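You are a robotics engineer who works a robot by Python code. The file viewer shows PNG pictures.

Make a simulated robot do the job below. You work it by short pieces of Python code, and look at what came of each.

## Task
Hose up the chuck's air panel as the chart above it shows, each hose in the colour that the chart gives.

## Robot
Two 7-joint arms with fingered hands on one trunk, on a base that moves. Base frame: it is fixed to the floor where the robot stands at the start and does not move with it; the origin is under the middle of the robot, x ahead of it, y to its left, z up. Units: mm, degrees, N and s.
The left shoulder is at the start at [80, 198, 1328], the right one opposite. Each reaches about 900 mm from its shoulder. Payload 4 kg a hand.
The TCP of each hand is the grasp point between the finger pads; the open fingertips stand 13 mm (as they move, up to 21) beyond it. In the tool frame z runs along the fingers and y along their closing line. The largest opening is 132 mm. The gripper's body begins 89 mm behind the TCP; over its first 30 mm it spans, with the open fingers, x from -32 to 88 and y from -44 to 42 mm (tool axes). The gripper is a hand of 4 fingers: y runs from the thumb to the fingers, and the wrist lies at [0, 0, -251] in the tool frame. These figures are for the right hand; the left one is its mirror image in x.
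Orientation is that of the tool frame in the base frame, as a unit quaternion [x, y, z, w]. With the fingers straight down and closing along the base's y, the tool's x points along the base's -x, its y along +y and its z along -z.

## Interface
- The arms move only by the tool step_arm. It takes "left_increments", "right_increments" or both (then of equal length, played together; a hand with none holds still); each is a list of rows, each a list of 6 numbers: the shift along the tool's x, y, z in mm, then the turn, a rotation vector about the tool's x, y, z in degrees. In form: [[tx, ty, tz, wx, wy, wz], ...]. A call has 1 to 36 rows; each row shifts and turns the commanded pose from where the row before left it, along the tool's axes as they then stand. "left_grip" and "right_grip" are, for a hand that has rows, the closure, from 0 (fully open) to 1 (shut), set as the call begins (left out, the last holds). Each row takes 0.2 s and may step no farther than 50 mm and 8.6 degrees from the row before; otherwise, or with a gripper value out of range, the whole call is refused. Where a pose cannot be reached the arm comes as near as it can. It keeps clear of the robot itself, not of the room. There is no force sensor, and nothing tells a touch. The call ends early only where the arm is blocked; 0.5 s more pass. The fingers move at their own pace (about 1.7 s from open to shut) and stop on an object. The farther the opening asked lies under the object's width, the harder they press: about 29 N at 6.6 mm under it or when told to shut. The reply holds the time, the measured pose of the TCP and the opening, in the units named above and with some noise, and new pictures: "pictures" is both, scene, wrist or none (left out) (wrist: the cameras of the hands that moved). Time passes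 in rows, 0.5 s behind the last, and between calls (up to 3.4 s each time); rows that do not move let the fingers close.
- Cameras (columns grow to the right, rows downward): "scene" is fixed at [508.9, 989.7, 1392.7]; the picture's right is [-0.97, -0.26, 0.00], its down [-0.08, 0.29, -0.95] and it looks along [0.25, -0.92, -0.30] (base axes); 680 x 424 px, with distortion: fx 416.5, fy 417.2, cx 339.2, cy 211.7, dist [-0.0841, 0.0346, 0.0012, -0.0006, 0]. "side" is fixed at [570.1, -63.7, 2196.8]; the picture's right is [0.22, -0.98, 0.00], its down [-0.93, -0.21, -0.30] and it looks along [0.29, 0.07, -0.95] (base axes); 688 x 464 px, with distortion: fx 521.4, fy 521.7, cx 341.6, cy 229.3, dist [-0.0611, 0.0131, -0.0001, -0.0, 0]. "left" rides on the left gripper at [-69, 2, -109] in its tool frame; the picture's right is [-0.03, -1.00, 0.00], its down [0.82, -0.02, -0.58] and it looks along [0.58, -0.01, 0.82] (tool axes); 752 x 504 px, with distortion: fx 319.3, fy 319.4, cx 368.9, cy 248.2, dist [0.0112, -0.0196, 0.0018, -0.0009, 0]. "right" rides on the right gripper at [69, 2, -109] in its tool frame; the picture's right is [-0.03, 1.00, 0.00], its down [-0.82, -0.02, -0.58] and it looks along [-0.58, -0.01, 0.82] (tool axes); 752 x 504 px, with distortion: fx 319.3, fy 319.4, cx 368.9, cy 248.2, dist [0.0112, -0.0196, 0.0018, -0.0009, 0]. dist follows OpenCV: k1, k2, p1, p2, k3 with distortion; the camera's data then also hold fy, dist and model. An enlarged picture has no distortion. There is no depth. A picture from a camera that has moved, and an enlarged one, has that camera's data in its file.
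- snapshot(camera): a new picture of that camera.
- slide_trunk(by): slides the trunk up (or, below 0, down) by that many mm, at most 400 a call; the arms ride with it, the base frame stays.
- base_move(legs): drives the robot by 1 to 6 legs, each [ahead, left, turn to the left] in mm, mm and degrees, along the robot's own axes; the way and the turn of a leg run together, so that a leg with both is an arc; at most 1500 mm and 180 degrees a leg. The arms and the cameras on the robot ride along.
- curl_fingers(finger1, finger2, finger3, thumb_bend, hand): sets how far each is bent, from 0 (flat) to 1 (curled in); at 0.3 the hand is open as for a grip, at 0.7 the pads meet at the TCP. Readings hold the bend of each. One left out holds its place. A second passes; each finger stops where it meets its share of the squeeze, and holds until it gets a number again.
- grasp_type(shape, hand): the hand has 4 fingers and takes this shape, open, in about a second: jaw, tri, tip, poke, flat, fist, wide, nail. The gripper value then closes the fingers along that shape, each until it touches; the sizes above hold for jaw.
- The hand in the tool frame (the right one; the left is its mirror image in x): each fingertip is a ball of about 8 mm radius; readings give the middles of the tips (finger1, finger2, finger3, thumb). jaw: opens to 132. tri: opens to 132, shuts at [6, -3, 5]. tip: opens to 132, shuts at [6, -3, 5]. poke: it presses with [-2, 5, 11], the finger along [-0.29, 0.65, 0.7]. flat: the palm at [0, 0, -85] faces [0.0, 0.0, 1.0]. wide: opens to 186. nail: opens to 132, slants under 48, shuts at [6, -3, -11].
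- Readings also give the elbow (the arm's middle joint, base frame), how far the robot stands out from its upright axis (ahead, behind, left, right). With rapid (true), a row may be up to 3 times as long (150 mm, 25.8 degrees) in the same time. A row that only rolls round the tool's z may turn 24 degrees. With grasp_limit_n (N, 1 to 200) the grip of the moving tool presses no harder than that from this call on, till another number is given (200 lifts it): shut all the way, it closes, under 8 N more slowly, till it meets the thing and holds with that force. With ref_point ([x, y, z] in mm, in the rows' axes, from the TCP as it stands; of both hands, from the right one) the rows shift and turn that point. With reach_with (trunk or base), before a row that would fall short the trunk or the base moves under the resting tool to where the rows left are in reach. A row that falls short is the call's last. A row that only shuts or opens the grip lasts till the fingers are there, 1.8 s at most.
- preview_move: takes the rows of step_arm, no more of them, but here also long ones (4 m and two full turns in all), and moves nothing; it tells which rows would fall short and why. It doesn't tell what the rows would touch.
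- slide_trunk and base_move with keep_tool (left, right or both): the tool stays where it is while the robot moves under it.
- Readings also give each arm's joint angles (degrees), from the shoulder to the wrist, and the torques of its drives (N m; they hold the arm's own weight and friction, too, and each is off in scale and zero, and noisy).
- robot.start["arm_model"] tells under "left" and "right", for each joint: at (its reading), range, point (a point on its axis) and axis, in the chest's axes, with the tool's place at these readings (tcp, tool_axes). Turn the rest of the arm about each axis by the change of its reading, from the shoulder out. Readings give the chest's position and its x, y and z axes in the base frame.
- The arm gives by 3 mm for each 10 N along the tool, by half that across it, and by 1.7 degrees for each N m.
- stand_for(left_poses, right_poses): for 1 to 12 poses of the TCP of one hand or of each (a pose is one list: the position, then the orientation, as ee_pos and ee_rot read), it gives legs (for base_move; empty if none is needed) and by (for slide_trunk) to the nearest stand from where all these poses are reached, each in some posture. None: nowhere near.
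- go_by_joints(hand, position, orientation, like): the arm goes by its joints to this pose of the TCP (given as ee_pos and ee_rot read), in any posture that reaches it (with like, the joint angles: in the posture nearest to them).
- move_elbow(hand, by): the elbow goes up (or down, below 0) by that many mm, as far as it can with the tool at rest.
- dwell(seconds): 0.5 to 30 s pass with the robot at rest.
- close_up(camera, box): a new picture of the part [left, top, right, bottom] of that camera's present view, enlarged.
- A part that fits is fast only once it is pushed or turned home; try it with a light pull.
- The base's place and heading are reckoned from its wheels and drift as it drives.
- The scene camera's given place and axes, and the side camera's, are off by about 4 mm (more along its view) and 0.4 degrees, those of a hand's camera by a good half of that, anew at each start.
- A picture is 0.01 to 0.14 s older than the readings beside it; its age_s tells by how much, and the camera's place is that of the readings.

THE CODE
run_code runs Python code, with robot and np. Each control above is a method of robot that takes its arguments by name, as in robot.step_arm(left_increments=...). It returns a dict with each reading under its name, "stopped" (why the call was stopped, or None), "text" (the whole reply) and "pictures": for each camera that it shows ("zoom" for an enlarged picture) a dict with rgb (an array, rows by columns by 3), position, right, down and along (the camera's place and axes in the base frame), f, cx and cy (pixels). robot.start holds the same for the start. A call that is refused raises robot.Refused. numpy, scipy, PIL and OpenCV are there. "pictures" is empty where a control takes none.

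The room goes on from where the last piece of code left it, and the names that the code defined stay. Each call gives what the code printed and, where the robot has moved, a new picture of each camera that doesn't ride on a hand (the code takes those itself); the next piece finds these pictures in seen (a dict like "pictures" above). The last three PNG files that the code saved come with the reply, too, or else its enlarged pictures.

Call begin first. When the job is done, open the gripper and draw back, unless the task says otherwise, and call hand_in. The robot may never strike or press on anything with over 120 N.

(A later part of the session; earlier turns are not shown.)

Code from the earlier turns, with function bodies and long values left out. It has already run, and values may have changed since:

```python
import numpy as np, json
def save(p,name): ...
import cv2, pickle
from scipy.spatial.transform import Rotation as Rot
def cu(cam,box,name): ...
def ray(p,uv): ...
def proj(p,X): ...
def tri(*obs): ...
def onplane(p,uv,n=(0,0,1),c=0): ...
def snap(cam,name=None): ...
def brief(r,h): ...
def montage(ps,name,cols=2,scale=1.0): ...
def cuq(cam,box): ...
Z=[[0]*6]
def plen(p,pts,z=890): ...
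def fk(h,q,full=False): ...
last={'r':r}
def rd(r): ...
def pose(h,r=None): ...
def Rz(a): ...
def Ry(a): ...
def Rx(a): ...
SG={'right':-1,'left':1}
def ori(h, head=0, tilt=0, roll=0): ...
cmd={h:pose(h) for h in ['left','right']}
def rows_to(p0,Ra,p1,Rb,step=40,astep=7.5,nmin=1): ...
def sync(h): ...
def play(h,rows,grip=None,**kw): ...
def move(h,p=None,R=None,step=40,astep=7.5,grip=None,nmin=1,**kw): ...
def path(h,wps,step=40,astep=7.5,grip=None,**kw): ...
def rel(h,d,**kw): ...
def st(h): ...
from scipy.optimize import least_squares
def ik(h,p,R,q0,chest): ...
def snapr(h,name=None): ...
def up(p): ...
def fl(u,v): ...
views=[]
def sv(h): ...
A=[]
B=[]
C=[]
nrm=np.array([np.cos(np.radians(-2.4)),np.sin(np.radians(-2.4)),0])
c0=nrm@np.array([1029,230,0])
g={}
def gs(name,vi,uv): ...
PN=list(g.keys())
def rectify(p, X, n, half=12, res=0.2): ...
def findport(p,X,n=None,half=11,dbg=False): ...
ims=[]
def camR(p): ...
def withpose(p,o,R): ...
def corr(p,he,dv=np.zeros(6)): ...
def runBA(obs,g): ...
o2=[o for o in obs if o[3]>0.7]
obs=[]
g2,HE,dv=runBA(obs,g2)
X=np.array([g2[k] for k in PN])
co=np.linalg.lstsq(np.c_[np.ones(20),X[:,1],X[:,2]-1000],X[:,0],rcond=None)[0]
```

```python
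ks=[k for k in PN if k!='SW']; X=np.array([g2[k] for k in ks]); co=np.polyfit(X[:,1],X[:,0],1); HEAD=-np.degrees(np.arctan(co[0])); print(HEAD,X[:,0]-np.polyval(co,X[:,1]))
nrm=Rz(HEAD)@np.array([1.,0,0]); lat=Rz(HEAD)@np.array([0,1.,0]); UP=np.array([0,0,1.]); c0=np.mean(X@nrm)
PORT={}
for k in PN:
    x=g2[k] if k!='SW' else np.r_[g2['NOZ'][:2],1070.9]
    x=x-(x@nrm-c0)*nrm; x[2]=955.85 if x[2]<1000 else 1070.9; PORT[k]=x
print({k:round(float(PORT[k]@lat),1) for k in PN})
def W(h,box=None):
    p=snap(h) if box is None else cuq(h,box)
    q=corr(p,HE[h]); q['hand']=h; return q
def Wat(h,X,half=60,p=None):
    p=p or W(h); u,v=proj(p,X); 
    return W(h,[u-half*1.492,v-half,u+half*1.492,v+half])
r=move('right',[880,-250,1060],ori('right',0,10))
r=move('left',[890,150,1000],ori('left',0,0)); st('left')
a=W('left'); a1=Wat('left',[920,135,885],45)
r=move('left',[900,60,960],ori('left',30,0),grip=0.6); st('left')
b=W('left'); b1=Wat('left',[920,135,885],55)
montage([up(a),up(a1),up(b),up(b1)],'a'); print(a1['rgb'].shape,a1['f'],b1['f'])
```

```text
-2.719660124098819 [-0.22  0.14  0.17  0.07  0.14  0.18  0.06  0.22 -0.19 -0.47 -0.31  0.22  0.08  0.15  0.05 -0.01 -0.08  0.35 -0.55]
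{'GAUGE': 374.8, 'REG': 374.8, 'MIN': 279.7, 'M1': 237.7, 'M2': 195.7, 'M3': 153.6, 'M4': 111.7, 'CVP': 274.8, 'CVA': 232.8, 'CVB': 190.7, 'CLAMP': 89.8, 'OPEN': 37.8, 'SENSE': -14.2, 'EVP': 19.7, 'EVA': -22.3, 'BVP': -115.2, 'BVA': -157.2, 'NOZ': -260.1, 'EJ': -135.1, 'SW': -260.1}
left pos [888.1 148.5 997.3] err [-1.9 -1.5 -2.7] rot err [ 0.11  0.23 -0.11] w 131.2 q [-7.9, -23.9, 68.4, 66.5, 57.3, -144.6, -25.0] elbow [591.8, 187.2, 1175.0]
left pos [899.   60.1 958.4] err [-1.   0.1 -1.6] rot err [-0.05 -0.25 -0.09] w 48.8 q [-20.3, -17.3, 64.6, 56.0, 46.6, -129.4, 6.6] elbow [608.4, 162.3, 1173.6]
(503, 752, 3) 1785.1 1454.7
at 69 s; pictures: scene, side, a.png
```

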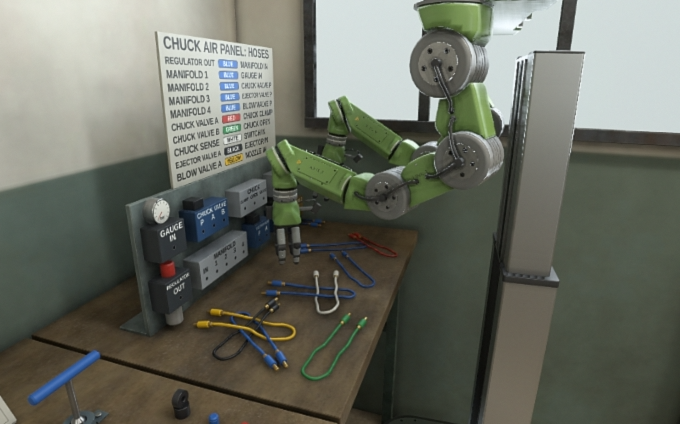

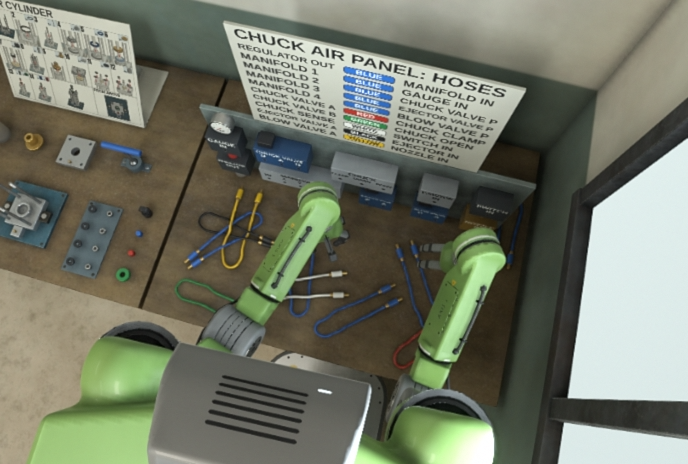

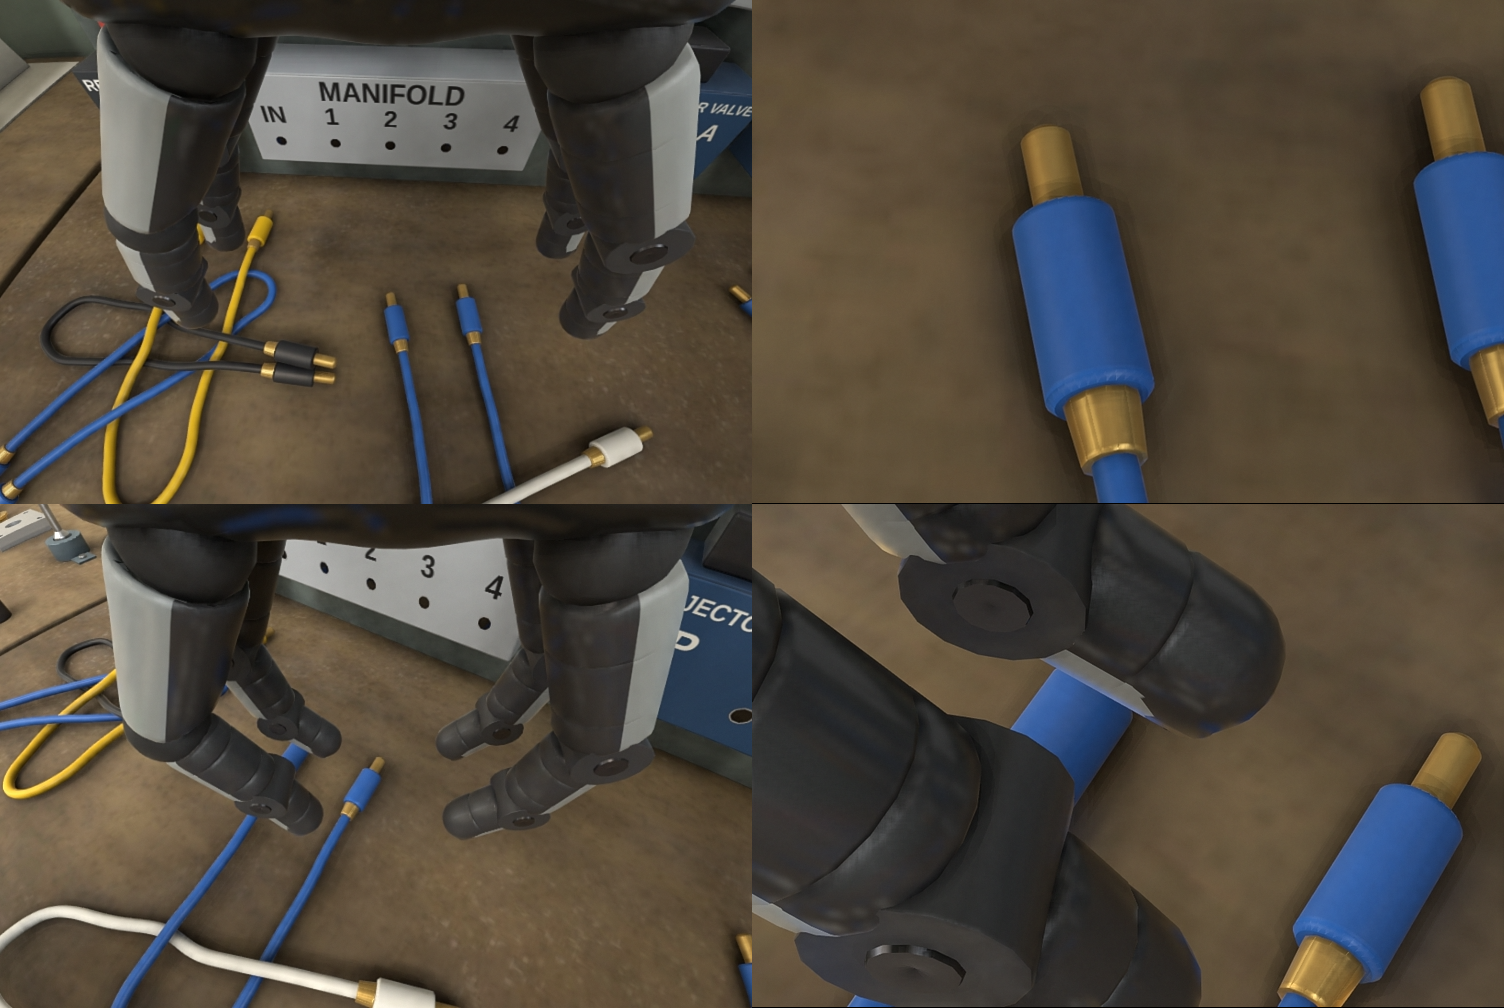

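```python
DIM=dict(Ls=26.,Rs=7.5,Lp=14.,Rp=3.4,Lf=9.,Rf1=5.,Rf2=3.8)
def basis(d):
    d=d/np.linalg.norm(d); a=np.cross(UP,d); a/=np.linalg.norm(a); return d,a,np.cross(d,a)
def dirv(head,pitch=0): h,p=np.radians([head,pitch]); return np.array([np.cos(h)*np.cos(p),np.sin(h)*np.cos(p),np.sin(p)])
def hp(d): return np.degrees(np.arctan2(d[1],d[0])),np.degrees(np.arcsin(d[2]/np.linalg.norm(d)))
def outline(o,F,d,D=None,ch=0.6):
    # 3D points on the silhouette seen from o, with outward directions and the part they belong to
    D=D or DIM; d=d/np.linalg.norm(d); v=o-F; al=v@d; e1=v-al*d; rho=np.linalg.norm(e1); e1/=rho; e2=np.cross(d,e1)
    X=[];N=[];T=[]
    def lines(s0,s1,r0,r1,n,t):
        for k in np.linspace(0,1,n):
            s=s0+(s1-s0)*k; r=r0+(r1-r0)*k; c=r/rho
            for sg in (1,-1):
                m=c*e1+sg*np.sqrt(1-c*c)*e2; X.append(F+s*d+r*m); N.append(m); T.append(t)
    def arc(s,r,sd,angs,t):
        near=(al-s)*sd>0   # the end face is seen: its far half is the outline
        for a in np.radians(angs):
            m=(-1 if near else 1)*np.cos(a)*e1+np.sin(a)*e2
            vv=F+s*d+r*m-o; vv/=np.linalg.norm(vv); tg=np.cross(d,m); nn=np.cross(vv,tg); nn/=np.linalg.norm(nn)
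            if nn@(sd*d)<0: nn=-nn
            X.append(F+s*d+r*m+ch*0.6*nn); N.append(nn); T.append(t)
    slope=abs(al)/rho
    hid=(D['Rs']-0)*slope
    lines(-D['Ls']+1.5,-1.5,D['Rs'],D['Rs'],10,'s')
    lines(min(D['Lp']-3,1.5+(hid*0.9 if al<0 else 0)),D['Lp']-1.5,D['Rp'],D['Rp'],5,'p')
    f0=1.5+(hid*0.7 if al>0 else 0); 
    if f0<D['Lf']-2: lines(-D['Ls']-f0,-D['Ls']-D['Lf']+1.5,D['Rf1']+(D['Rf2']-D['Rf1'])*f0/D['Lf'],D['Rf1']+(D['Rf2']-D['Rf1'])*(1-1.5/D['Lf']),4,'f')
    arc(-ch,D['Rs']-ch*0.6,1,[-60,-45,-30,-15,0,15,30,45,60] if al<0 else [-65,-55,55,65],'sf')
    arc(D['Lp']-ch,D['Rp']-ch*0.6,1,[-45,-25,-8,8,25,45],'pt')
    if al>-D['Ls']: arc(-D['Ls']+ch,D['Rs']-ch*0.6,-1,[-60,-40,-20,0,20,40,60],'sr')
    arc(-D['Ls']-D['Lf']+ch,D['Rf2']-ch*0.6,-1,[],'fr')
    # rear rim of the ferrule, the side toward the camera
    for a in np.radians([-40,-20,0,20,40]):
        m=np.cos(a)*e1+np.sin(a)*e2; x=F+(-D['Ls']-D['Lf'])*d+(D['Rf2']-0.7)*m
        vv=x-o; vv/=np.linalg.norm(vv); nn=np.cross(vv,np.cross(d,m)); nn/=np.linalg.norm(nn)
        X.append(x); N.append(nn if nn@d<0 else -nn); T.append('fr')
    return np.array(X),np.array(N),T
def labimg(p):
    if 'lab' not in p:
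        L=cv2.cvtColor((p['rgb']/255.).astype(np.float32)**0.8,cv2.COLOR_RGB2Lab); L[...,0]*=0.6; p['lab']=L
    return p['lab']
def edges(p,F,d,rng,D=None):
    X,N,T=outline(p['position'],F,d,D); ss=np.arange(-rng-0.5,rng+0.501,0.05)
    uv=proj(p,(X[:,None]+ss[None,:,None]*N[:,None]).reshape(-1,3)).reshape(len(X),len(ss),2).astype(np.float32)
    prof=cv2.remap(labimg(p),uv[...,0],uv[...,1],cv2.INTER_LINEAR,borderMode=cv2.BORDER_REPLICATE)
    from scipy.ndimage import gaussian_filter1d as gf
    G=np.linalg.norm(gf(prof,3,axis=1,order=1,mode='nearest'),axis=2)*20
    w=np.exp(-0.5*(ss/(rng*0.8))**2)*(abs(ss)<=rng); k=(G*w).argmax(1); i=np.arange(len(X))
    for _ in range(4):
        k=np.clip(k,1,len(ss)-2); k=k+(G[i,k+1]>G[i,k]).astype(int)-(G[i,k-1]>G[i,k]).astype(int)
    k=np.clip(k,1,len(ss)-2)
    H,Wd=p['rgb'].shape[:2]; e=uv[i,k]; ok=(e[:,0]>2)&(e[:,0]<Wd-3)&(e[:,1]>2)&(e[:,1]<H-3)
    Y=X+ss[k][:,None]*N
    return Y,np.clip(G[i,k]/15,0,1)*ok,T
def fitplug(ps,F,d,prior=None,dims=(),rngs=(3,2,1.2,0.7,0.5),skip=None,D=None):
    # prior(F,d)->residuals in sigmas
    D=dict(D or DIM); x=np.r_[F,hp(d),[D[k] for k in dims]]
    def un(x):
        E=dict(D); E.update({k:x[5+i] for i,k in enumerate(dims)}); return x[:3],dirv(x[3],x[4]),E
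    for rng in rngs:
        F,d,E=un(x); data=[]
        for p in ps:
            Y,w,T=edges(p,F,d,rng,E); X,N,_=outline(p['position'],F,d,E)
            if skip is not None: w=w*(~skip(p,X,T))
            V=Y-p['position']; V/=np.linalg.norm(V,axis=1)[:,None]; Nn=N-V*(N*V).sum(1)[:,None]; Nn/=np.linalg.norm(Nn,axis=1)[:,None]
            data.append((p,Y,Nn,w,len(T)))
        def f(x,raw=False):
            F,d,E=un(x); res=[]
            for p,Y,Nn,w,n in data:
                X,_,_=outline(p['position'],F,d,E)
                if len(X)!=n: res.append(np.zeros(n)); continue
                e=((X-Y)*Nn).sum(1); 
                if raw: res.append(e[w>0.3]); continue
                e=e/0.15; c=max(1.0,rng*1.5); res.append(w*np.sign(e)*c*np.sqrt(np.log1p((e/c)**2)))
            if prior is not None and not raw: res.append(np.atleast_1d(prior(F,d)))
            return np.concatenate(res)
        x=least_squares(f,x,diff_step=None,x_scale=1.0,max_nfev=25).x
    e=f(x,True); F,d,E=un(x)
    return F,d,dict(inl=float(np.mean(abs(e)<0.3)),n=len(e),D=E)
def draw(p,F,d,D=None,extra=(),flip=True):
    im=p['rgb'].copy(); X,N,T=outline(p['position'],F,d,D)
    for q in proj(p,X): cv2.circle(im,(int(round(q[0]*4)),int(round(q[1]*4))),5,(255,0,255),-1,cv2.LINE_AA,2)
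    for x in extra:
        q=proj(p,x); cv2.drawMarker(im,(int(round(q[0])),int(round(q[1]))),(0,255,0),0,9)
    return np.ascontiguousarray(im[::-1,::-1]) if flip and p.get('hand') else im
def flz(p,u,v): return (p['rgb'].shape[1]-1-u,p['rgb'].shape[0]-1-v)
c,e=tri((a,fl(469,315)),(b,fl(362,788-504))); t,e2=tri((a,fl(462,286)),(b,fl(380,760-504))); print(c,e,t,e2)
b2=Wat('left',c,45)
r=move('left',[900,120,960],ori('left',-30,0)); a2=Wat('left',c,45)
r=move('left',[905,82,935],ori('left',0,0)); a3=Wat('left',c,55)
d=t-c; d[2]=0; d/=np.linalg.norm(d)
F,d,info=fitplug([b2,a2,a3],c+13*d,d); print(F,hp(d),info)
F,d,info=fitplug([b2,a2,a3],F,d,dims=['Ls','Rs','Lp','Rp','Lf','Rf1','Rf2'],rngs=(2,1.2,.7,.5)); print(F,hp(d),info)
montage([draw(p,F,d,info['D']) for p in [b2,a2,a3]],'a')
```

```text
[918.7   87.87 890.87] [0.5 0.5] [943.51  89.84 889.92] [0.7 0.7]
[929.9   88.38 891.77] (np.float64(5.409640747589814), np.float64(0.23474197411008554)) {'inl': 0.48366013071895425, 'n': 153, 'D': {'Ls': 26.0, 'Rs': 7.5, 'Lp': 14.0, 'Rp': 3.4, 'Lf': 9.0, 'Rf1': 5.0, 'Rf2': 3.8}}
[930.34  88.35 891.82] (np.float64(5.9243251270794515), np.float64(0.5516457076109532)) {'inl': 0.7073170731707317, 'n': 82, 'D': {'Ls': np.float64(8017.7543674962835), 'Rs': np.float64(6.944664739271519), 'Lp': np.float64(13.090291853010237), 'Rp': np.float64(3.4110951230196047), 'Lf': np.float64(-7985.985158226604), 'Rf1': np.float64(19.757494590733362), 'Rf2': np.float64(-2.549997280631028)}}
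at 72 s; pictures: scene, side, a.png
```

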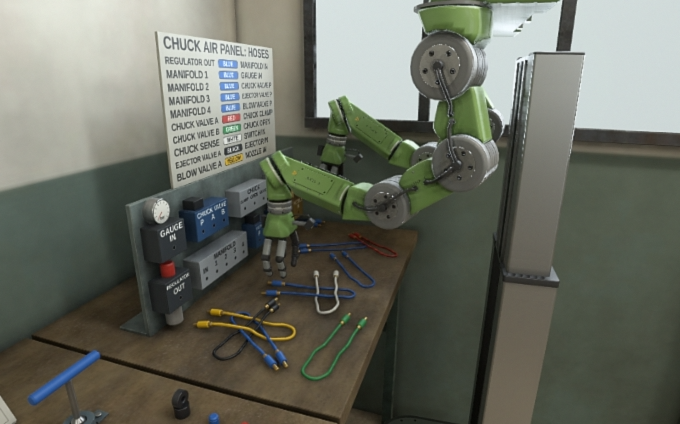

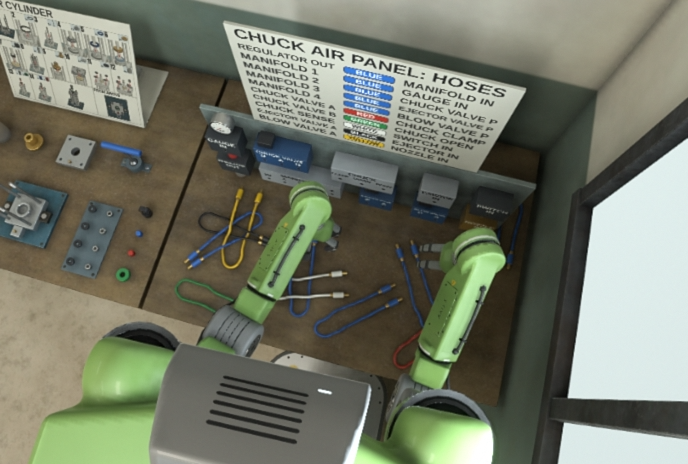

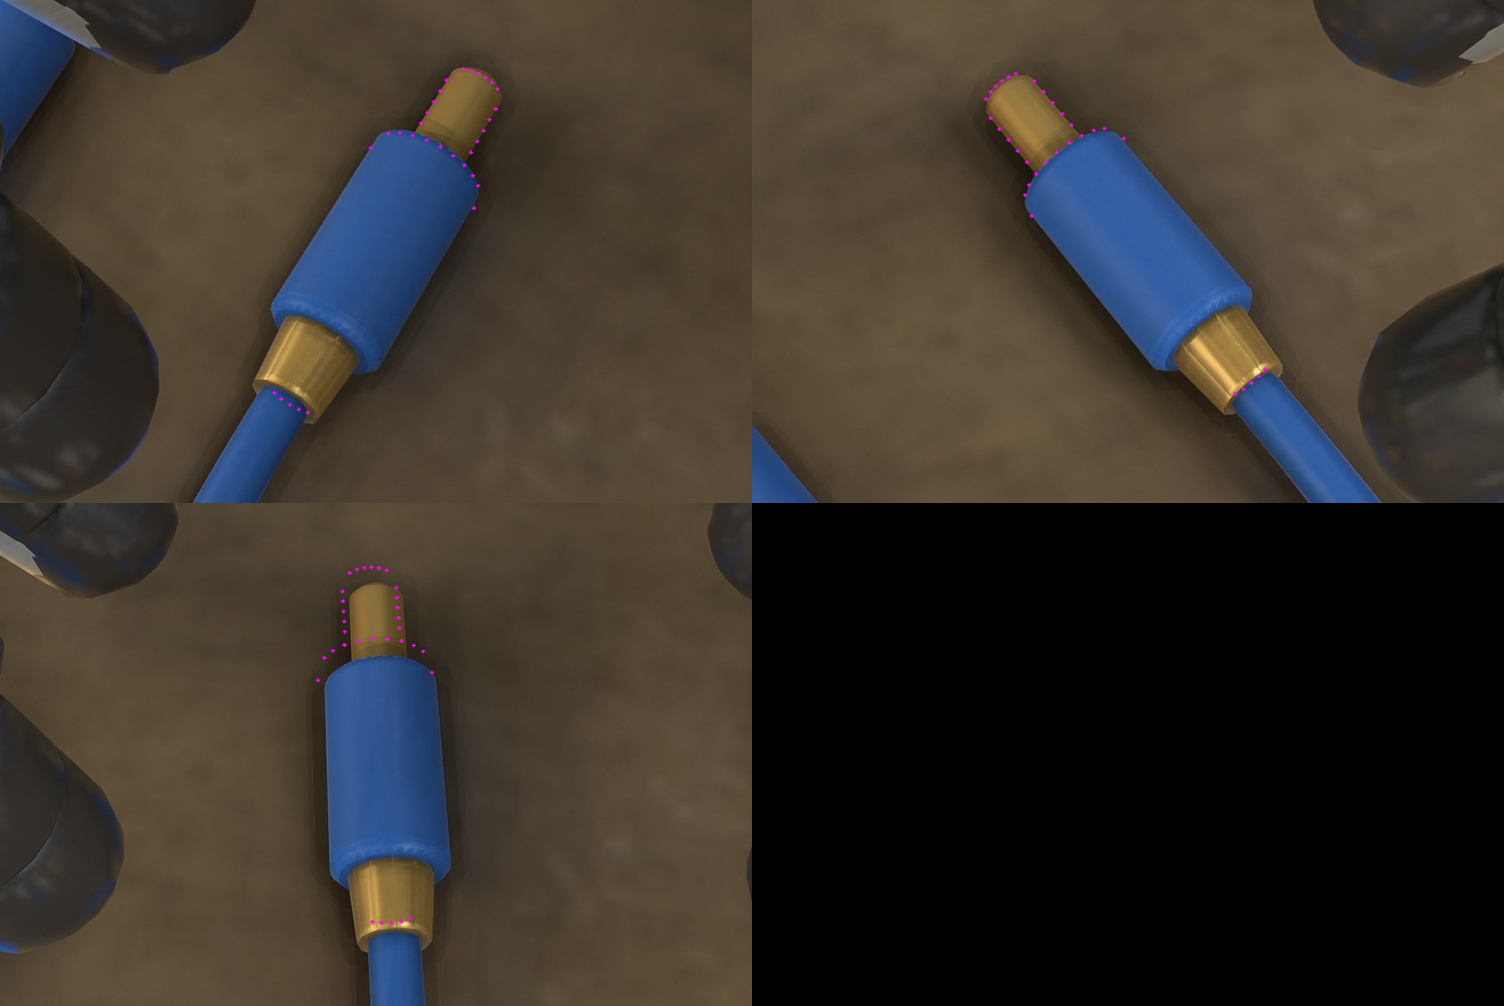

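```python
DIM.update(Ls=24.,Rs=7.0,Lp=13.,Rp=3.3,Lf=9.,Rf1=4.9,Rf2=4.0)
def outline(o,F,d,D=None,ref=None,ch=0.7):
    D=D or DIM; d=d/np.linalg.norm(d); v=o-F; al=v@d; e1=v-al*d; rho=np.linalg.norm(e1); e1/=rho; e2=np.cross(d,e1)
    al0,rho0=ref if ref is not None else (al,rho)
    X=[];N=[];T=[]
    def lines(s,r,t):
        c=(r/rho)[:,None]
        for sg in (1,-1):
            m=c*e1+sg*np.sqrt(1-c*c)*e2; X.append(F+s[:,None]*d+r[:,None]*m); N.append(m); T.extend([t]*len(s))
    def arc(s,r,sd,angs,t,side,off):
        a=np.radians(angs)[:,None]; m=side*np.cos(a)*e1+np.sin(a)*e2; x=F+s*d+r*m
        vv=x-o; tg=-side*np.sin(a)*e1+np.cos(a)*e2
        nn=np.cross(vv,tg); nn/=np.linalg.norm(nn,axis=1)[:,None]; nn*=np.sign(nn@(sd*d))[:,None]
        X.append(x+off*nn); N.append(nn); T.extend([t]*len(angs))
    hid=7*abs(al0)/rho0
    lines(np.linspace(-D['Ls']+1.8,-1.8,10),np.full(10,D['Rs']),'s')
    lines(np.linspace(min(9,1.5+(hid*0.9 if al0<0 else 0)),D['Lp']-1.5,5),np.full(5,D['Rp']),'p')
    f0=1.5+(hid*0.7 if al0>0 else 0)
    if f0<6.5:
        s=np.linspace(f0,D['Lf']-1.5,4); lines(-D['Ls']-s,D['Rf1']+(D['Rf2']-D['Rf1'])*s/D['Lf'],'f')
    arc(-1.0,D['Rs']-1.0,1,[-60,-45,-30,-15,0,15,30,45,60] if al0<0 else [-65,-55,55,65],'sf',1 if al0<0 else -1,1.0)
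    arc(D['Lp']-ch,D['Rp']-ch,1,[-45,-25,-8,8,25,45],'pt',1 if al0<13 else -1,ch)
    if al0>-24: arc(-D['Ls']+1.0,D['Rs']-1.0,-1,[-60,-40,-20,0,20,40,60],'sr',1,1.0)
    else: arc(-D['Ls'],D['Rf1'],-1,[-50,-30,-10,10,30,50],'sr',1,0)
    arc(-D['Ls']-D['Lf'],3.0 if al0<-33 else D['Rf2'],-1,[-40,-20,0,20,40],'fr',1,0)
    return np.vstack(X),np.vstack(N),T
def refof(o,F,d): v=o-F; al=v@d; return al,np.linalg.norm(v-al*d)
def fitplug(ps,F,d,prior=None,dims=(),rngs=(3,2,1.2,0.7,0.5),skip=None,D=None):
    D=dict(D or DIM); x=np.r_[F,hp(d),[D[k] for k in dims]]
    def un(x):
        E=dict(D); E.update({k:x[5+i] for i,k in enumerate(dims)}); return x[:3],dirv(x[3],x[4]),E
    for rng in rngs:
        F,d,E=un(x); data=[]; xs=x.copy()
        for p in ps:
            Y,w,T=edges(p,F,d,rng,E); X,N,_=outline(p['position'],F,d,E)
            if skip is not None: w=w*(~skip(p,X,T))
            V=Y-p['position']; V/=np.linalg.norm(V,axis=1)[:,None]; Nn=N-V*(N*V).sum(1)[:,None]; Nn/=np.linalg.norm(Nn,axis=1)[:,None]
            data.append((p,Y,Nn,w,refof(p['position'],F,d)))
        def f(dx,raw=False):
            x=xs+dx; F,d,E=un(x); res=[]
            for p,Y,Nn,w,ref in data:
                X,_,_=outline(p['position'],F,d,E,ref); e=((X-Y)*Nn).sum(1)
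                if raw: res.append(np.where(w>0.3,e,9)); continue
                e=e/0.15; c=max(1.0,rng*1.5); res.append(w*np.sign(e)*c*np.sqrt(np.log1p((e/c)**2)))
            if not raw:
                if prior is not None: res.append(np.atleast_1d(prior(F,d)))
                res.append(dx/np.r_[5,5,5,10,10,np.ones(len(dims))])
            return np.concatenate(res)
        s=least_squares(f,np.zeros(len(x)),method='lm',max_nfev=200); x=xs+s.x
    e=f(s.x,True); F,d,E=un(x)
    return F,d,dict(inl=round(float(np.mean(abs(e)<0.25)),2),n=len(e),D=E)
sv_=[corr(views[i],HE[views[i]['hand']],dv[i]) for i in [3,5,4,6,13,14,2]]
F,d,info=fitplug(sv_,np.array([930.3,88.3,891.5]),dirv(5.5)); print(F,hp(d),info['inl']); Fs,ds=F,d
ims=[]
for p in [b2,a2,a3]:
    pr=lambda F,d:[(F[2]-Fs[2])/0.05,d[2]/0.002]
    F,d,info=fitplug([p],Fs,ds,pr)
    F,d,info=fitplug([p],F,d,pr,dims=['Ls','Rs','Lp','Rp','Lf','Rf1','Rf2'],rngs=(1.5,1.2,.7,.5)); print(F,np.array(hp(d)),info['inl'],np.array(list(info['D'].values())))
    ims.append(draw(p,F,d,info['D'])[:,180:580])
montage(ims,'a',cols=3)
```

```text
[931.95  87.95 888.01] (np.float64(5.3313617660398736), np.float64(1.0099731367919593)) 0.69
[932.8   89.92 888.01] [5.18 0.  ] 1.0 [26.12  7.01 13.27  3.49  7.97  4.84  4.06]
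[932.17  87.02 888.01] [5.24 0.  ] 1.0 [26.14  7.   13.29  3.48  7.86  4.98  4.17]
[930.45  87.73 888.01] [5.21 0.  ] 1.0 [26.08  6.99 13.14  3.48  7.85  4.95  4.18]
at 72 s; pictures: a.png
```

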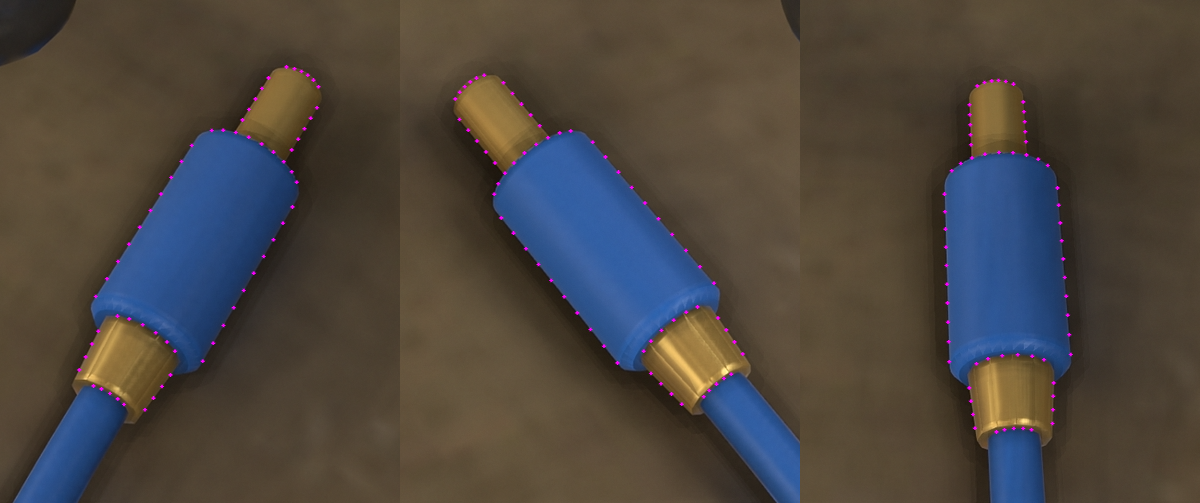

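```python
DIM.update(Ls=26.1,Rs=7.0,Lp=13.2,Rp=3.48,Lf=7.9,Rf1=4.95,Rf2=4.15); ZT=880.9; ZA=ZT+7
TC={}
acc={'left':[],'right':[]}
def grabTC(h):
    p=snap(h); t,R=pose(h); acc[h].append(np.r_[R.T@(p['position']-t),Rot.from_matrix(R.T@camR(p)).as_rotvec()])
    m=np.mean(acc[h],0); TC[h]=(m[:3],Rot.from_rotvec(m[3:]).as_matrix())
r=move('left',[905,82,950],ori('left',0,0))
for b_ in [0.0,0.1,0.2,0.45,0.55,0.62,0.66]:
    r=rd(robot.curl_fingers(finger1=b_,thumb_bend=b_,hand='left')); print(b_,r['left_bend'],r['left_fingertips']); 
    grabTC('left'); grabTC('right')
print(np.array(acc['left'])); print(TC)
```

```text
0.0 [0.19, 0.54, 0.54, 0.32] [[-17.7, 87.3, -3.3], [17.8, 34.1, 5.4], [17.7, -34.0, 5.8], [-19.2, -89.4, -3.3]]
0.1 [0.09, 0.54, 0.54, 0.24] [[-18.4, 95.6, -6.0], [17.8, 34.1, 5.4], [17.7, -34.0, 5.8], [-17.7, -96.0, -5.5]]
0.2 [0.2, 0.54, 0.54, 0.29] [[-18.2, 86.1, -0.2], [17.8, 34.1, 5.4], [17.7, -34.0, 5.8], [-18.5, -84.7, -0.3]]
0.45 [0.38, 0.54, 0.54, 0.45] [[-18.5, 60.2, 7.0], [17.8, 34.1, 5.4], [17.7, -34.0, 5.8], [-18.3, -50.1, 6.2]]
0.55 [0.55, 0.54, 0.54, 0.55] [[-17.8, 33.0, 4.6], [17.8, 34.1, 5.4], [17.7, -34.0, 5.8], [-17.8, -32.2, 6.5]]
0.62 [0.62, 0.54, 0.54, 0.62] [[-17.5, 20.6, 3.8], [17.8, 34.1, 5.4], [17.7, -34.0, 5.8], [-18.4, -21.6, 5.6]]
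0.66 [0.66, 0.54, 0.54, 0.66] [[-18.7, 14.9, 5.2], [17.8, 34.1, 5.4], [17.7, -34.0, 5.8], [-17.6, -14.0, 5.6]]
[[ -69.59    1.77 -107.35   -0.48    0.49   -1.54]
 [ -69.59    1.67 -107.35   -0.48    0.49   -1.54]
 [ -69.59    1.77 -107.35   -0.48    0.49   -1.54]
 [ -69.59    1.77 -107.35   -0.48    0.49   -1.54]
 [ -69.59    1.67 -107.35   -0.48    0.49   -1.54]
 [ -69.59    1.77 -107.35   -0.48    0.49   -1.54]
 [ -69.59    1.67 -107.35   -0.48    0.49   -1.54]]
{'left': (array([ -69.59,    1.73, -107.35]), array([[-0.02,  0.82,  0.58],
       [-1.  , -0.02, -0.01],
       [ 0.  , -0.58,  0.82]])), 'right': (array([  67.75,    1.55, -107.54]), array([[-0.03, -0.82, -0.58],
       [ 1.  , -0.02, -0.01],
       [-0.  , -0.58,  0.82]]))}
at 80 s; pictures: scene, side
```

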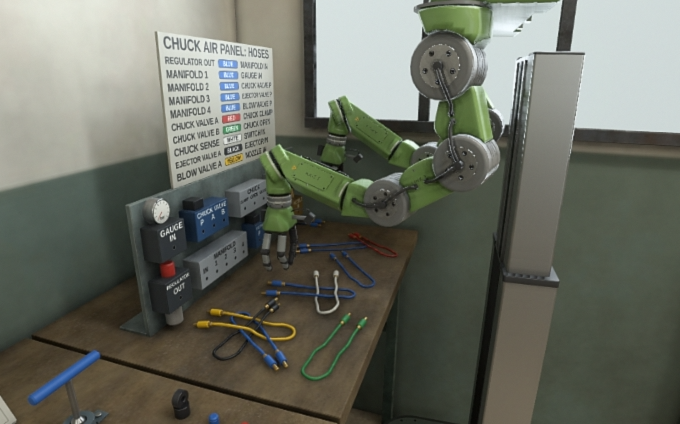

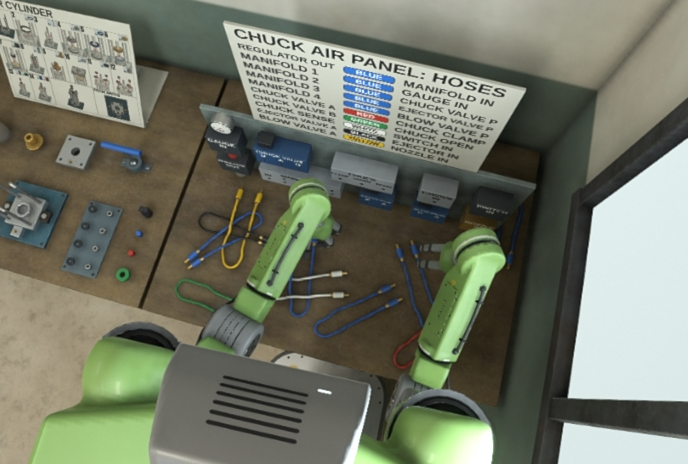

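```python
r=rd(robot.step_arm(left_increments=Z,right_increments=Z,left_grip=0.85,right_grip=0.85))
def nomTC(h):
    return np.array([-69,2,-109.]) if h=='left' else np.array([69,2,-109.])
for h in acc: acc[h]=[]
def toolview(p,h):
    # the picture with its camera pose in the tool frame
    t,Rc=TC[h]; Rn=Rc@Rot.from_rotvec(np.radians(HE[h][3:])).as_matrix()
    return withpose(p,TCP_[h],Rn)
TCP_={h:nomTC(h)+TC[h][1]@HE[h][:3] for h in TC}
ims=[]
for h in ['left','right']:
    p=W(h,[260,170,484,350]); q=toolview(p,h); im=q['rgb'].copy(); print(r[h+'_fingertips'],r[h+'_width'])
    for sx in (18,-18):
        for sy in (1,-1):
            c=np.array([sx,sy*17.9,5.]); v=c-q['position']; v/=np.linalg.norm(v); e1=np.cross(v,[0,1,0]); e1/=np.linalg.norm(e1); e2=np.cross(v,e1)
            for a_ in np.radians(np.arange(0,360,10)):
                u=proj(q,c+8*(np.cos(a_)*e1+np.sin(a_)*e2)); cv2.circle(im,(int(u[0]),int(u[1])),1,(255,0,255),-1)
    ims.append(im[::-1,::-1])
montage(ims,'a'); print(TCP_)
```

```text
[[-17.8, 18.1, 5.4], [17.7, 17.8, 4.3], [18.2, -18.2, 4.6], [-17.6, -17.3, 5.5]] 20.7
[[18.1, 9.7, 2.7], [-17.9, 9.6, 3.2], [-17.5, -10.1, 2.3], [17.8, -14.9, 5.0]] 17.1
{'left': array([ -69.34,    0.75, -107.89]), 'right': array([  68.89,    2.12, -110.22])}
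at 83 s; pictures: scene, side, a.png
```

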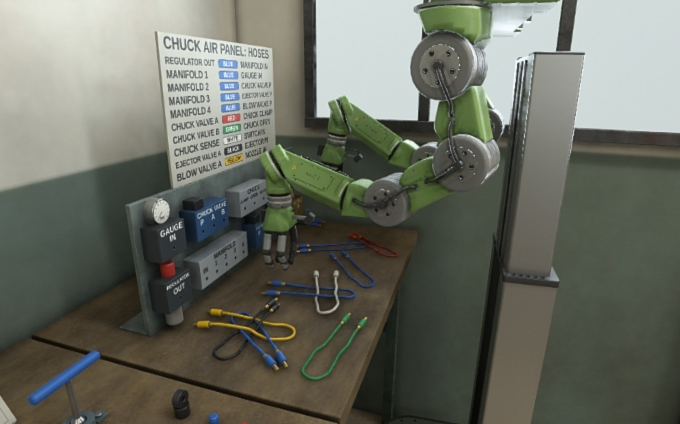

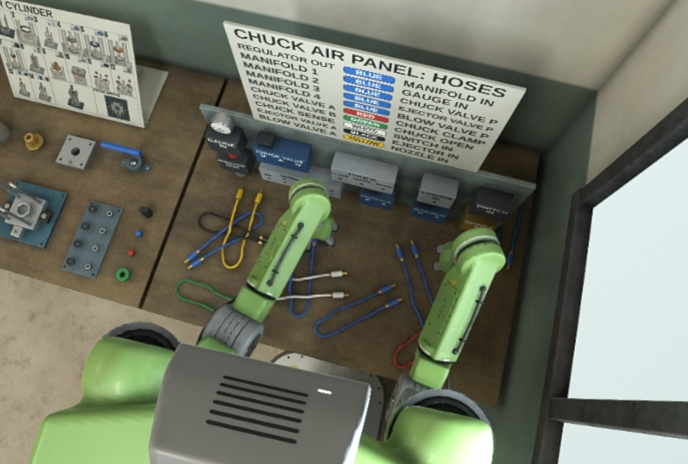

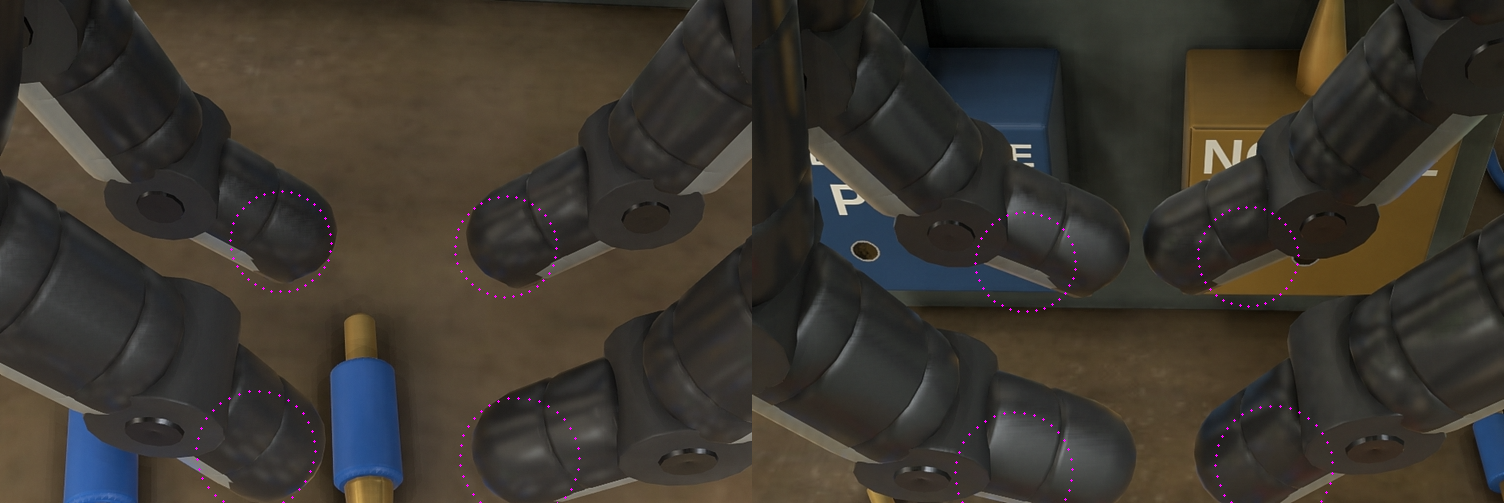

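```python
TCP_['left'][1]=2.1
def camtool(p):
    # tool pose that goes with a corrected picture
    h=p['hand']; Rn=TC[h][1]@Rot.from_rotvec(np.radians(HE[h][3:])).as_matrix()
    R=camR(p)@Rn.T; return p['position']-R@TCP_[h],R
def FP(h): return np.array([18.*SG[h],0,5.])
def grasp_pose(h,F,d,s=-20,tilt=4,clear=0.5,flip=False):
    head=hp(d)[0]; R=ori(h,head,tilt); c=F+s*dirv(head); c[2]=ZT+8+clear+36*np.sin(np.radians(max(tilt,0)))
    return c-R@FP(h),R
def ontable(F,d): return [(F[2]-ZA)/0.8,d[2]/0.03]
def zoomplug(h,F,d,mm=30):
    p=W(h); c=F-10*d; z=(c-p['position'])@p['along']; half=max(42,319*mm/z); u,v=proj(p,c)
    u=np.clip(u,half*1.492,752-half*1.492); v=np.clip(v,half,504-half)
    return W(h,[u-half*1.492,v-half,u+half*1.492,v+half])
h='left'
r=rd(robot.step_arm(left_increments=Z*3,left_grip=0.74)); 
F,d=Fs.copy(),dirv(5.2)
t,R=grasp_pose(h,F,d); r=move(h,t+[0,0,22],R); st(h)
p=zoomplug(h,F,d); F,d,info=fitplug([p],F,d,ontable); print(F,np.array(hp(d)),info['inl'])
tt,Rt=camtool(p); print('tool by cam',tt,'cmd',cmd[h][0])
im1=draw(p,F,d)
t,R=grasp_pose(h,F,d); off=cmd[h][0]-tt
r=move(h,t+off+[0,0,3],R,step=8); st(h)
p=zoomplug(h,F,d); F,d,info=fitplug([p],F,d,ontable); tt,Rt=camtool(p); print(F,np.array(hp(d)),info['inl'],'in tool',Rt.T@(F-tt),Rt.T@d,'tool by cam',tt,'want',grasp_pose(h,F,d)[0])
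montage([im1,draw(p,F,d)],'a')
```

```text
left pos [893.3  81.  915. ] err [-0.5  -3.48 -2.64] rot err [-0.3   0.08 -0.05] w 34.7 q [-18.2, -19.8, 55.0, 65.7, 39.5, -119.8, -26.2] elbow [583.6, 175.1, 1147.9]
[930.64  88.03 887.34] [ 5.28 -0.16] 1.0
tool by cam [892.33  83.41 914.86] cmd [893.8   84.48 917.64]
left pos [892.3  82.8 900.8] err [-1.67 -2.76 -0.62] rot err [-0.3   0.08 -0.13] w 34.7 q [-17.9, -19.3, 52.9, 65.3, 37.9, -116.8, -28.2] elbow [584.1, 178.1, 1142.7]
[932.09  88.9  888.35] [5.21 0.08] 1.0 in tool [37.96  1.03 15.48] [ 1.   -0.    0.07] tool by cam [893.2   86.44 901.12] want [893.95  85.42 895.64]
at 87 s; pictures: scene, side, a.png
```

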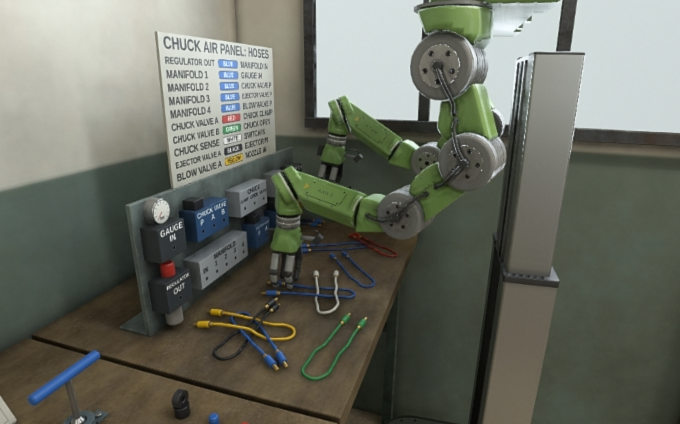

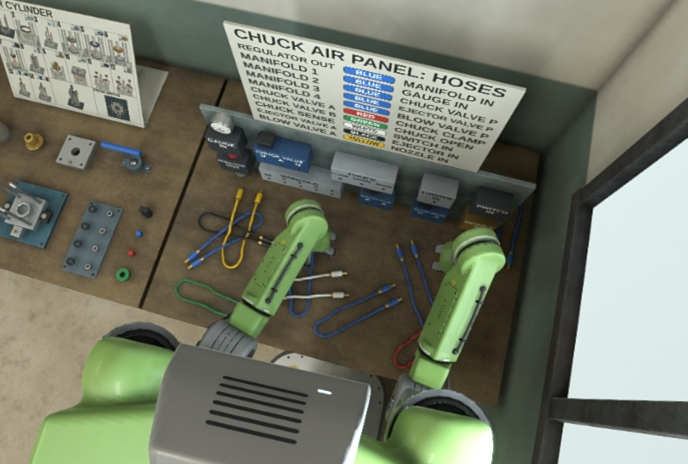

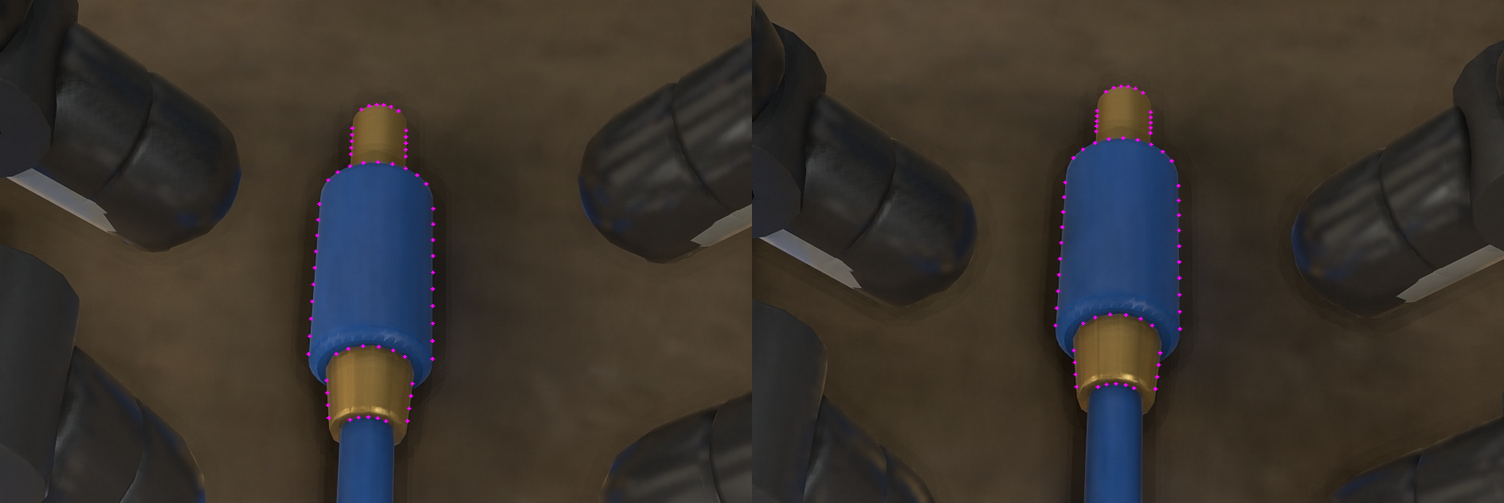

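```python
def fskip(h,q,Rt=None):
    # skip outline points hidden by or touching the fingertips
    def sk(p,X,T):
        tips=np.array(last['r'][h+'_fingertips']); tt,Rt=camtool(p) if p.get('hand')==h else q
        bad=np.zeros(len(X),bool)
        for c in tips:
            for k in (0,1):
                C=tt+Rt@(c+k*np.array([0,np.sign(c[1])*9,-6])); V=X-p['position']; L=np.linalg.norm(V,axis=1); V=V/L[:,None]; w=C-p['position']
                bad|=(np.linalg.norm(np.cross(V,w),axis=1)<8.6)&(V@w<L+4)
        return bad
    return sk
def inhand(h,Ft,dt,show=True,rngs=(3,2,1.2,0.7,0.5)):
    p=W(h,[369-94,248-63+4,369+94,248+63+4]); tt,Rt=camtool(p)
    F,d,info=fitplug([p],tt+Rt@Ft,Rt@dt,skip=fskip(h,None),rngs=rngs)
    Ft,dt=Rt.T@(F-tt),Rt.T@d
    if show: print('in tool',Ft,'yaw/pitch in tool',np.degrees([np.arcsin(dt[1]),-np.arcsin(dt[2])]),'world',np.array(hp(d)),'inl',info['inl'])
    return Ft,dt,p,F,d
want=grasp_pose(h,F,d)[0]; dl=want-tt; dl[2]-=0.5
r=rel(h,dl,step=4); st(h)
Ft,dt=Rt.T@(F-tt-dl),Rt.T@d
r=rd(robot.curl_fingers(finger2=0.75,finger3=0.75,hand=h)); print(r['left_bend'],r['left_fingertips'])
ims=[]
Ft,dt,p,F,d=inhand(h,Ft,dt); ims.append(draw(p,F,d))
r=rel(h,[0,0,30],step=8); Ft,dt,p,F,d=inhand(h,Ft,dt); ims.append(draw(p,F,d))
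r=rel(h,[10,0,38],step=10); Ft,dt,p,F,d=inhand(h,Ft,dt); ims.append(draw(p,F,d))
r=rd(robot.dwell(seconds=5)); Ft,dt,p,F,d=inhand(h,Ft,dt); ims.append(draw(p,F,d)); print(r['left_bend'],r['left_fingertips'])
montage([i[:,150:600] for i in ims],'a',cols=4,scale=0.8)
cu('scene',[240,215,340,315],'b')
```

```text
left pos [894.5  83.3 895.4] err [-0.22 -1.24 -0.05] rot err [-0.29  0.08 -0.25] w 34.7 q [-17.9, -18.7, 52.1, 64.8, 37.3, -115.8, -28.7] elbow [584.1, 173.1, 1138.7]
[0.6, 0.7, 0.7, 0.6] [[-18.0, 25.0, 5.4], [18.0, 8.9, 3.1], [17.7, -9.3, 3.7], [-17.7, -25.6, 4.3]]
in tool [37.14  2.85 12.17] yaw/pitch in tool [ 0.37 -4.12] world [4.87 0.01] inl 0.66
in tool [20.18  6.36  0.96] yaw/pitch in tool [  8.22 -27.16] world [ -3.76 -23.13] inl 0.25
in tool [21.28  9.16 -0.11] yaw/pitch in tool [ 15.44 -23.55] world [-11.21 -19.66] inl 0.2
in tool [25.64  6.46  6.25] yaw/pitch in tool [  8.16 -24.89] world [ -3.55 -20.95] inl 0.2
[0.6, 0.72, 0.72, 0.6] [[-18.0, 25.0, 5.4], [18.2, 6.5, 2.1], [17.9, -5.8, 2.3], [-17.7, -25.6, 4.3]]
at 96 s; pictures: scene, side, a.png, b.png
```

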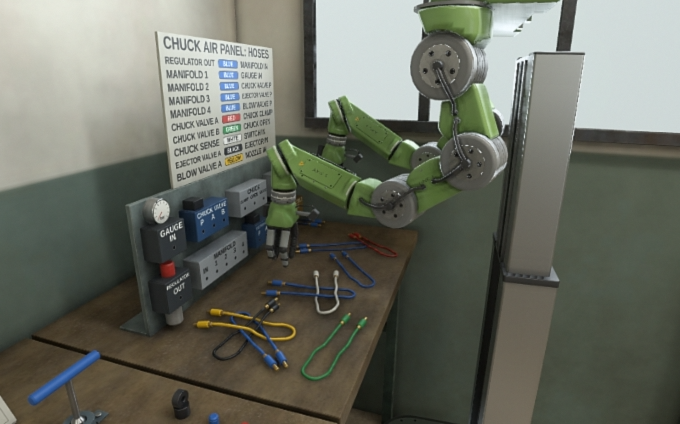

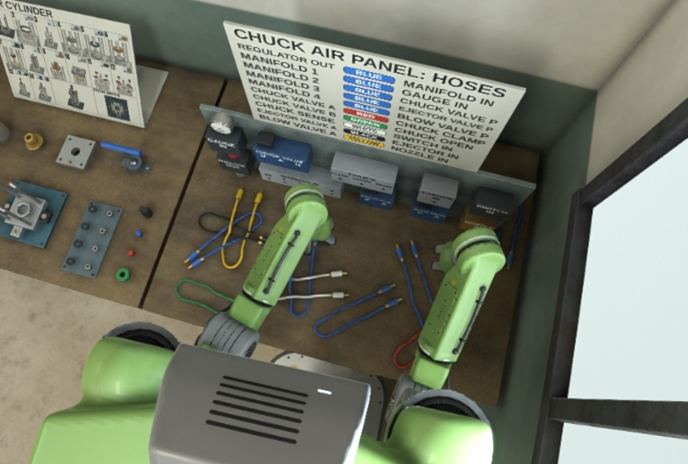

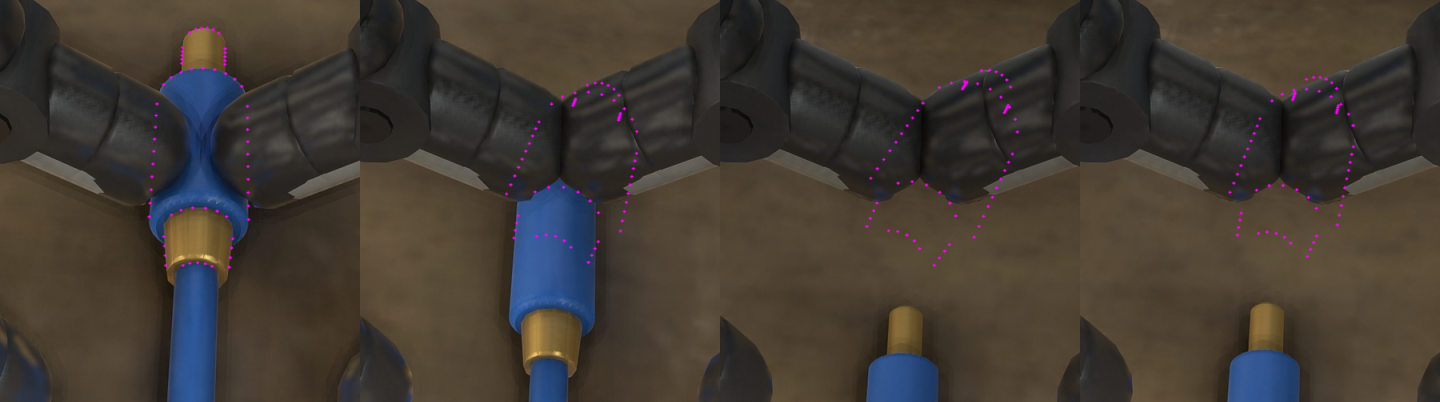

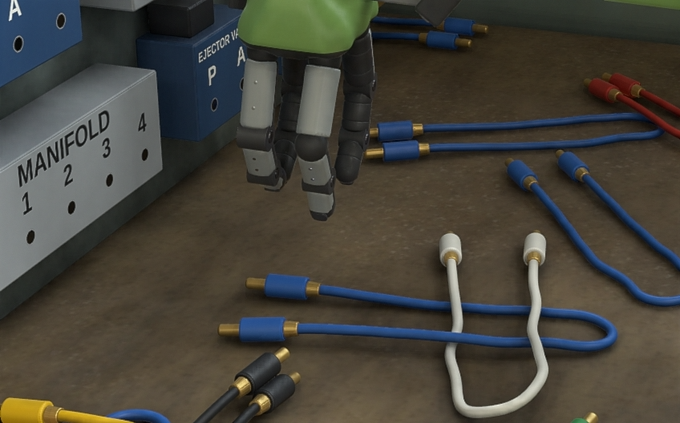

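```python
r=rd(robot.curl_fingers(finger2=0.6,finger3=0.6,hand=h))
F,d=Fs.copy(),dirv(5.2)
def approach(h,F,d,s=-20,tilt=0,clear=-1.0,hover=14):
    t,R=grasp_pose(h,F,d,s,tilt,clear); r=move(h,t+[0,0,hover],R,step=25)
    p=zoomplug(h,F,d); F,d,info=fitplug([p],F,d,ontable); tt,Rt=camtool(p)
    print('plug',F,np.array(hp(d)),info['inl'],'tool by cam - cmd',tt-cmd[h][0],'reading-cmd',pose(h)[0]-cmd[h][0])
    return F,d,p,tt,Rt
F,d,p,tt,Rt=approach(h,F,d)
t,R=grasp_pose(h,F,d,-20,0,-1.0); t[2]+=F[2]-ZA
r=move(h,cmd[h][0]+t-tt,R,step=5); st(h)
Ft,dt=R.T@(F-t),R.T@d; print(Ft)
ims=[]
Ft,dt,p,F,d=inhand(h,Ft,dt); ims.append(draw(p,F,d))
r=rd(robot.curl_fingers(finger2=0.75,finger3=0.75,hand=h)); print(r['left_bend'],r['left_fingertips']); st(h)
Ft,dt,p,F,d=inhand(h,Ft,dt); ims.append(draw(p,F,d))
r=rel(h,[0,0,30],step=8); Ft,dt,p,F,d=inhand(h,Ft,dt); ims.append(draw(p,F,d))
r=rel(h,[10,0,38],step=10); Ft,dt,p,F,d=inhand(h,Ft,dt); ims.append(draw(p,F,d))
print(r['left_bend'],r['left_fingertips'])
montage([i[:,150:600] for i in ims],'a',cols=4,scale=0.8)
cu('scene',[240,215,340,315],'b');
```

```text
plug [931.57  86.39 888.02] [ 4.53 -0.17] 1.0 tool by cam - cmd [-1.8   0.53 -0.84] reading-cmd [-1.51 -2.01 -1.7 ]
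left pos [894.3  80.8 895. ] err [-1.19 -2.06  1.14] rot err [-0.11 -0.    0.17] w 35.3 q [-17.2, -15.4, 53.1, 59.0, 40.7, -119.4, -27.7] elbow [600.4, 172.6, 1145.8]
[38.  0.  5.]
in tool [37.    0.2   6.55] yaw/pitch in tool [0.3  0.15] world [4.46 0.03] inl 0.94
[0.6, 0.67, 0.67, 0.6] [[-18.0, 25.0, 5.4], [18.1, 13.3, 5.4], [17.6, -12.1, 4.7], [-17.7, -25.6, 4.3]]
left pos [894.2  80.9 895.1] err [-1.29 -1.96  1.24] rot err [-0.11 -0.    0.17] w 35.3 q [-17.2, -15.4, 53.2, 59.0, 40.6, -119.3, -27.7] elbow [596.7, 171.8, 1146.8]
in tool [36.92  3.12  6.56] yaw/pitch in tool [ 1.96 -0.02] world [ 2.83 -0.09] inl 0.77
in tool [37.96  2.83  4.12] yaw/pitch in tool [ 1.02 16.24] world [ 3.49 16.13] inl 0.66
in tool [43.96  4.85  9.24] yaw/pitch in tool [-1.62 13.68] world [ 6.34 13.59] inl 0.05
[0.6, 0.69, 0.69, 0.6] [[-18.0, 25.0, 5.4], [17.6, 10.8, 3.8], [18.4, -12.1, 4.8], [-17.7, -25.6, 4.3]]
at 102 s; pictures: scene, side, a.png, b.png
```

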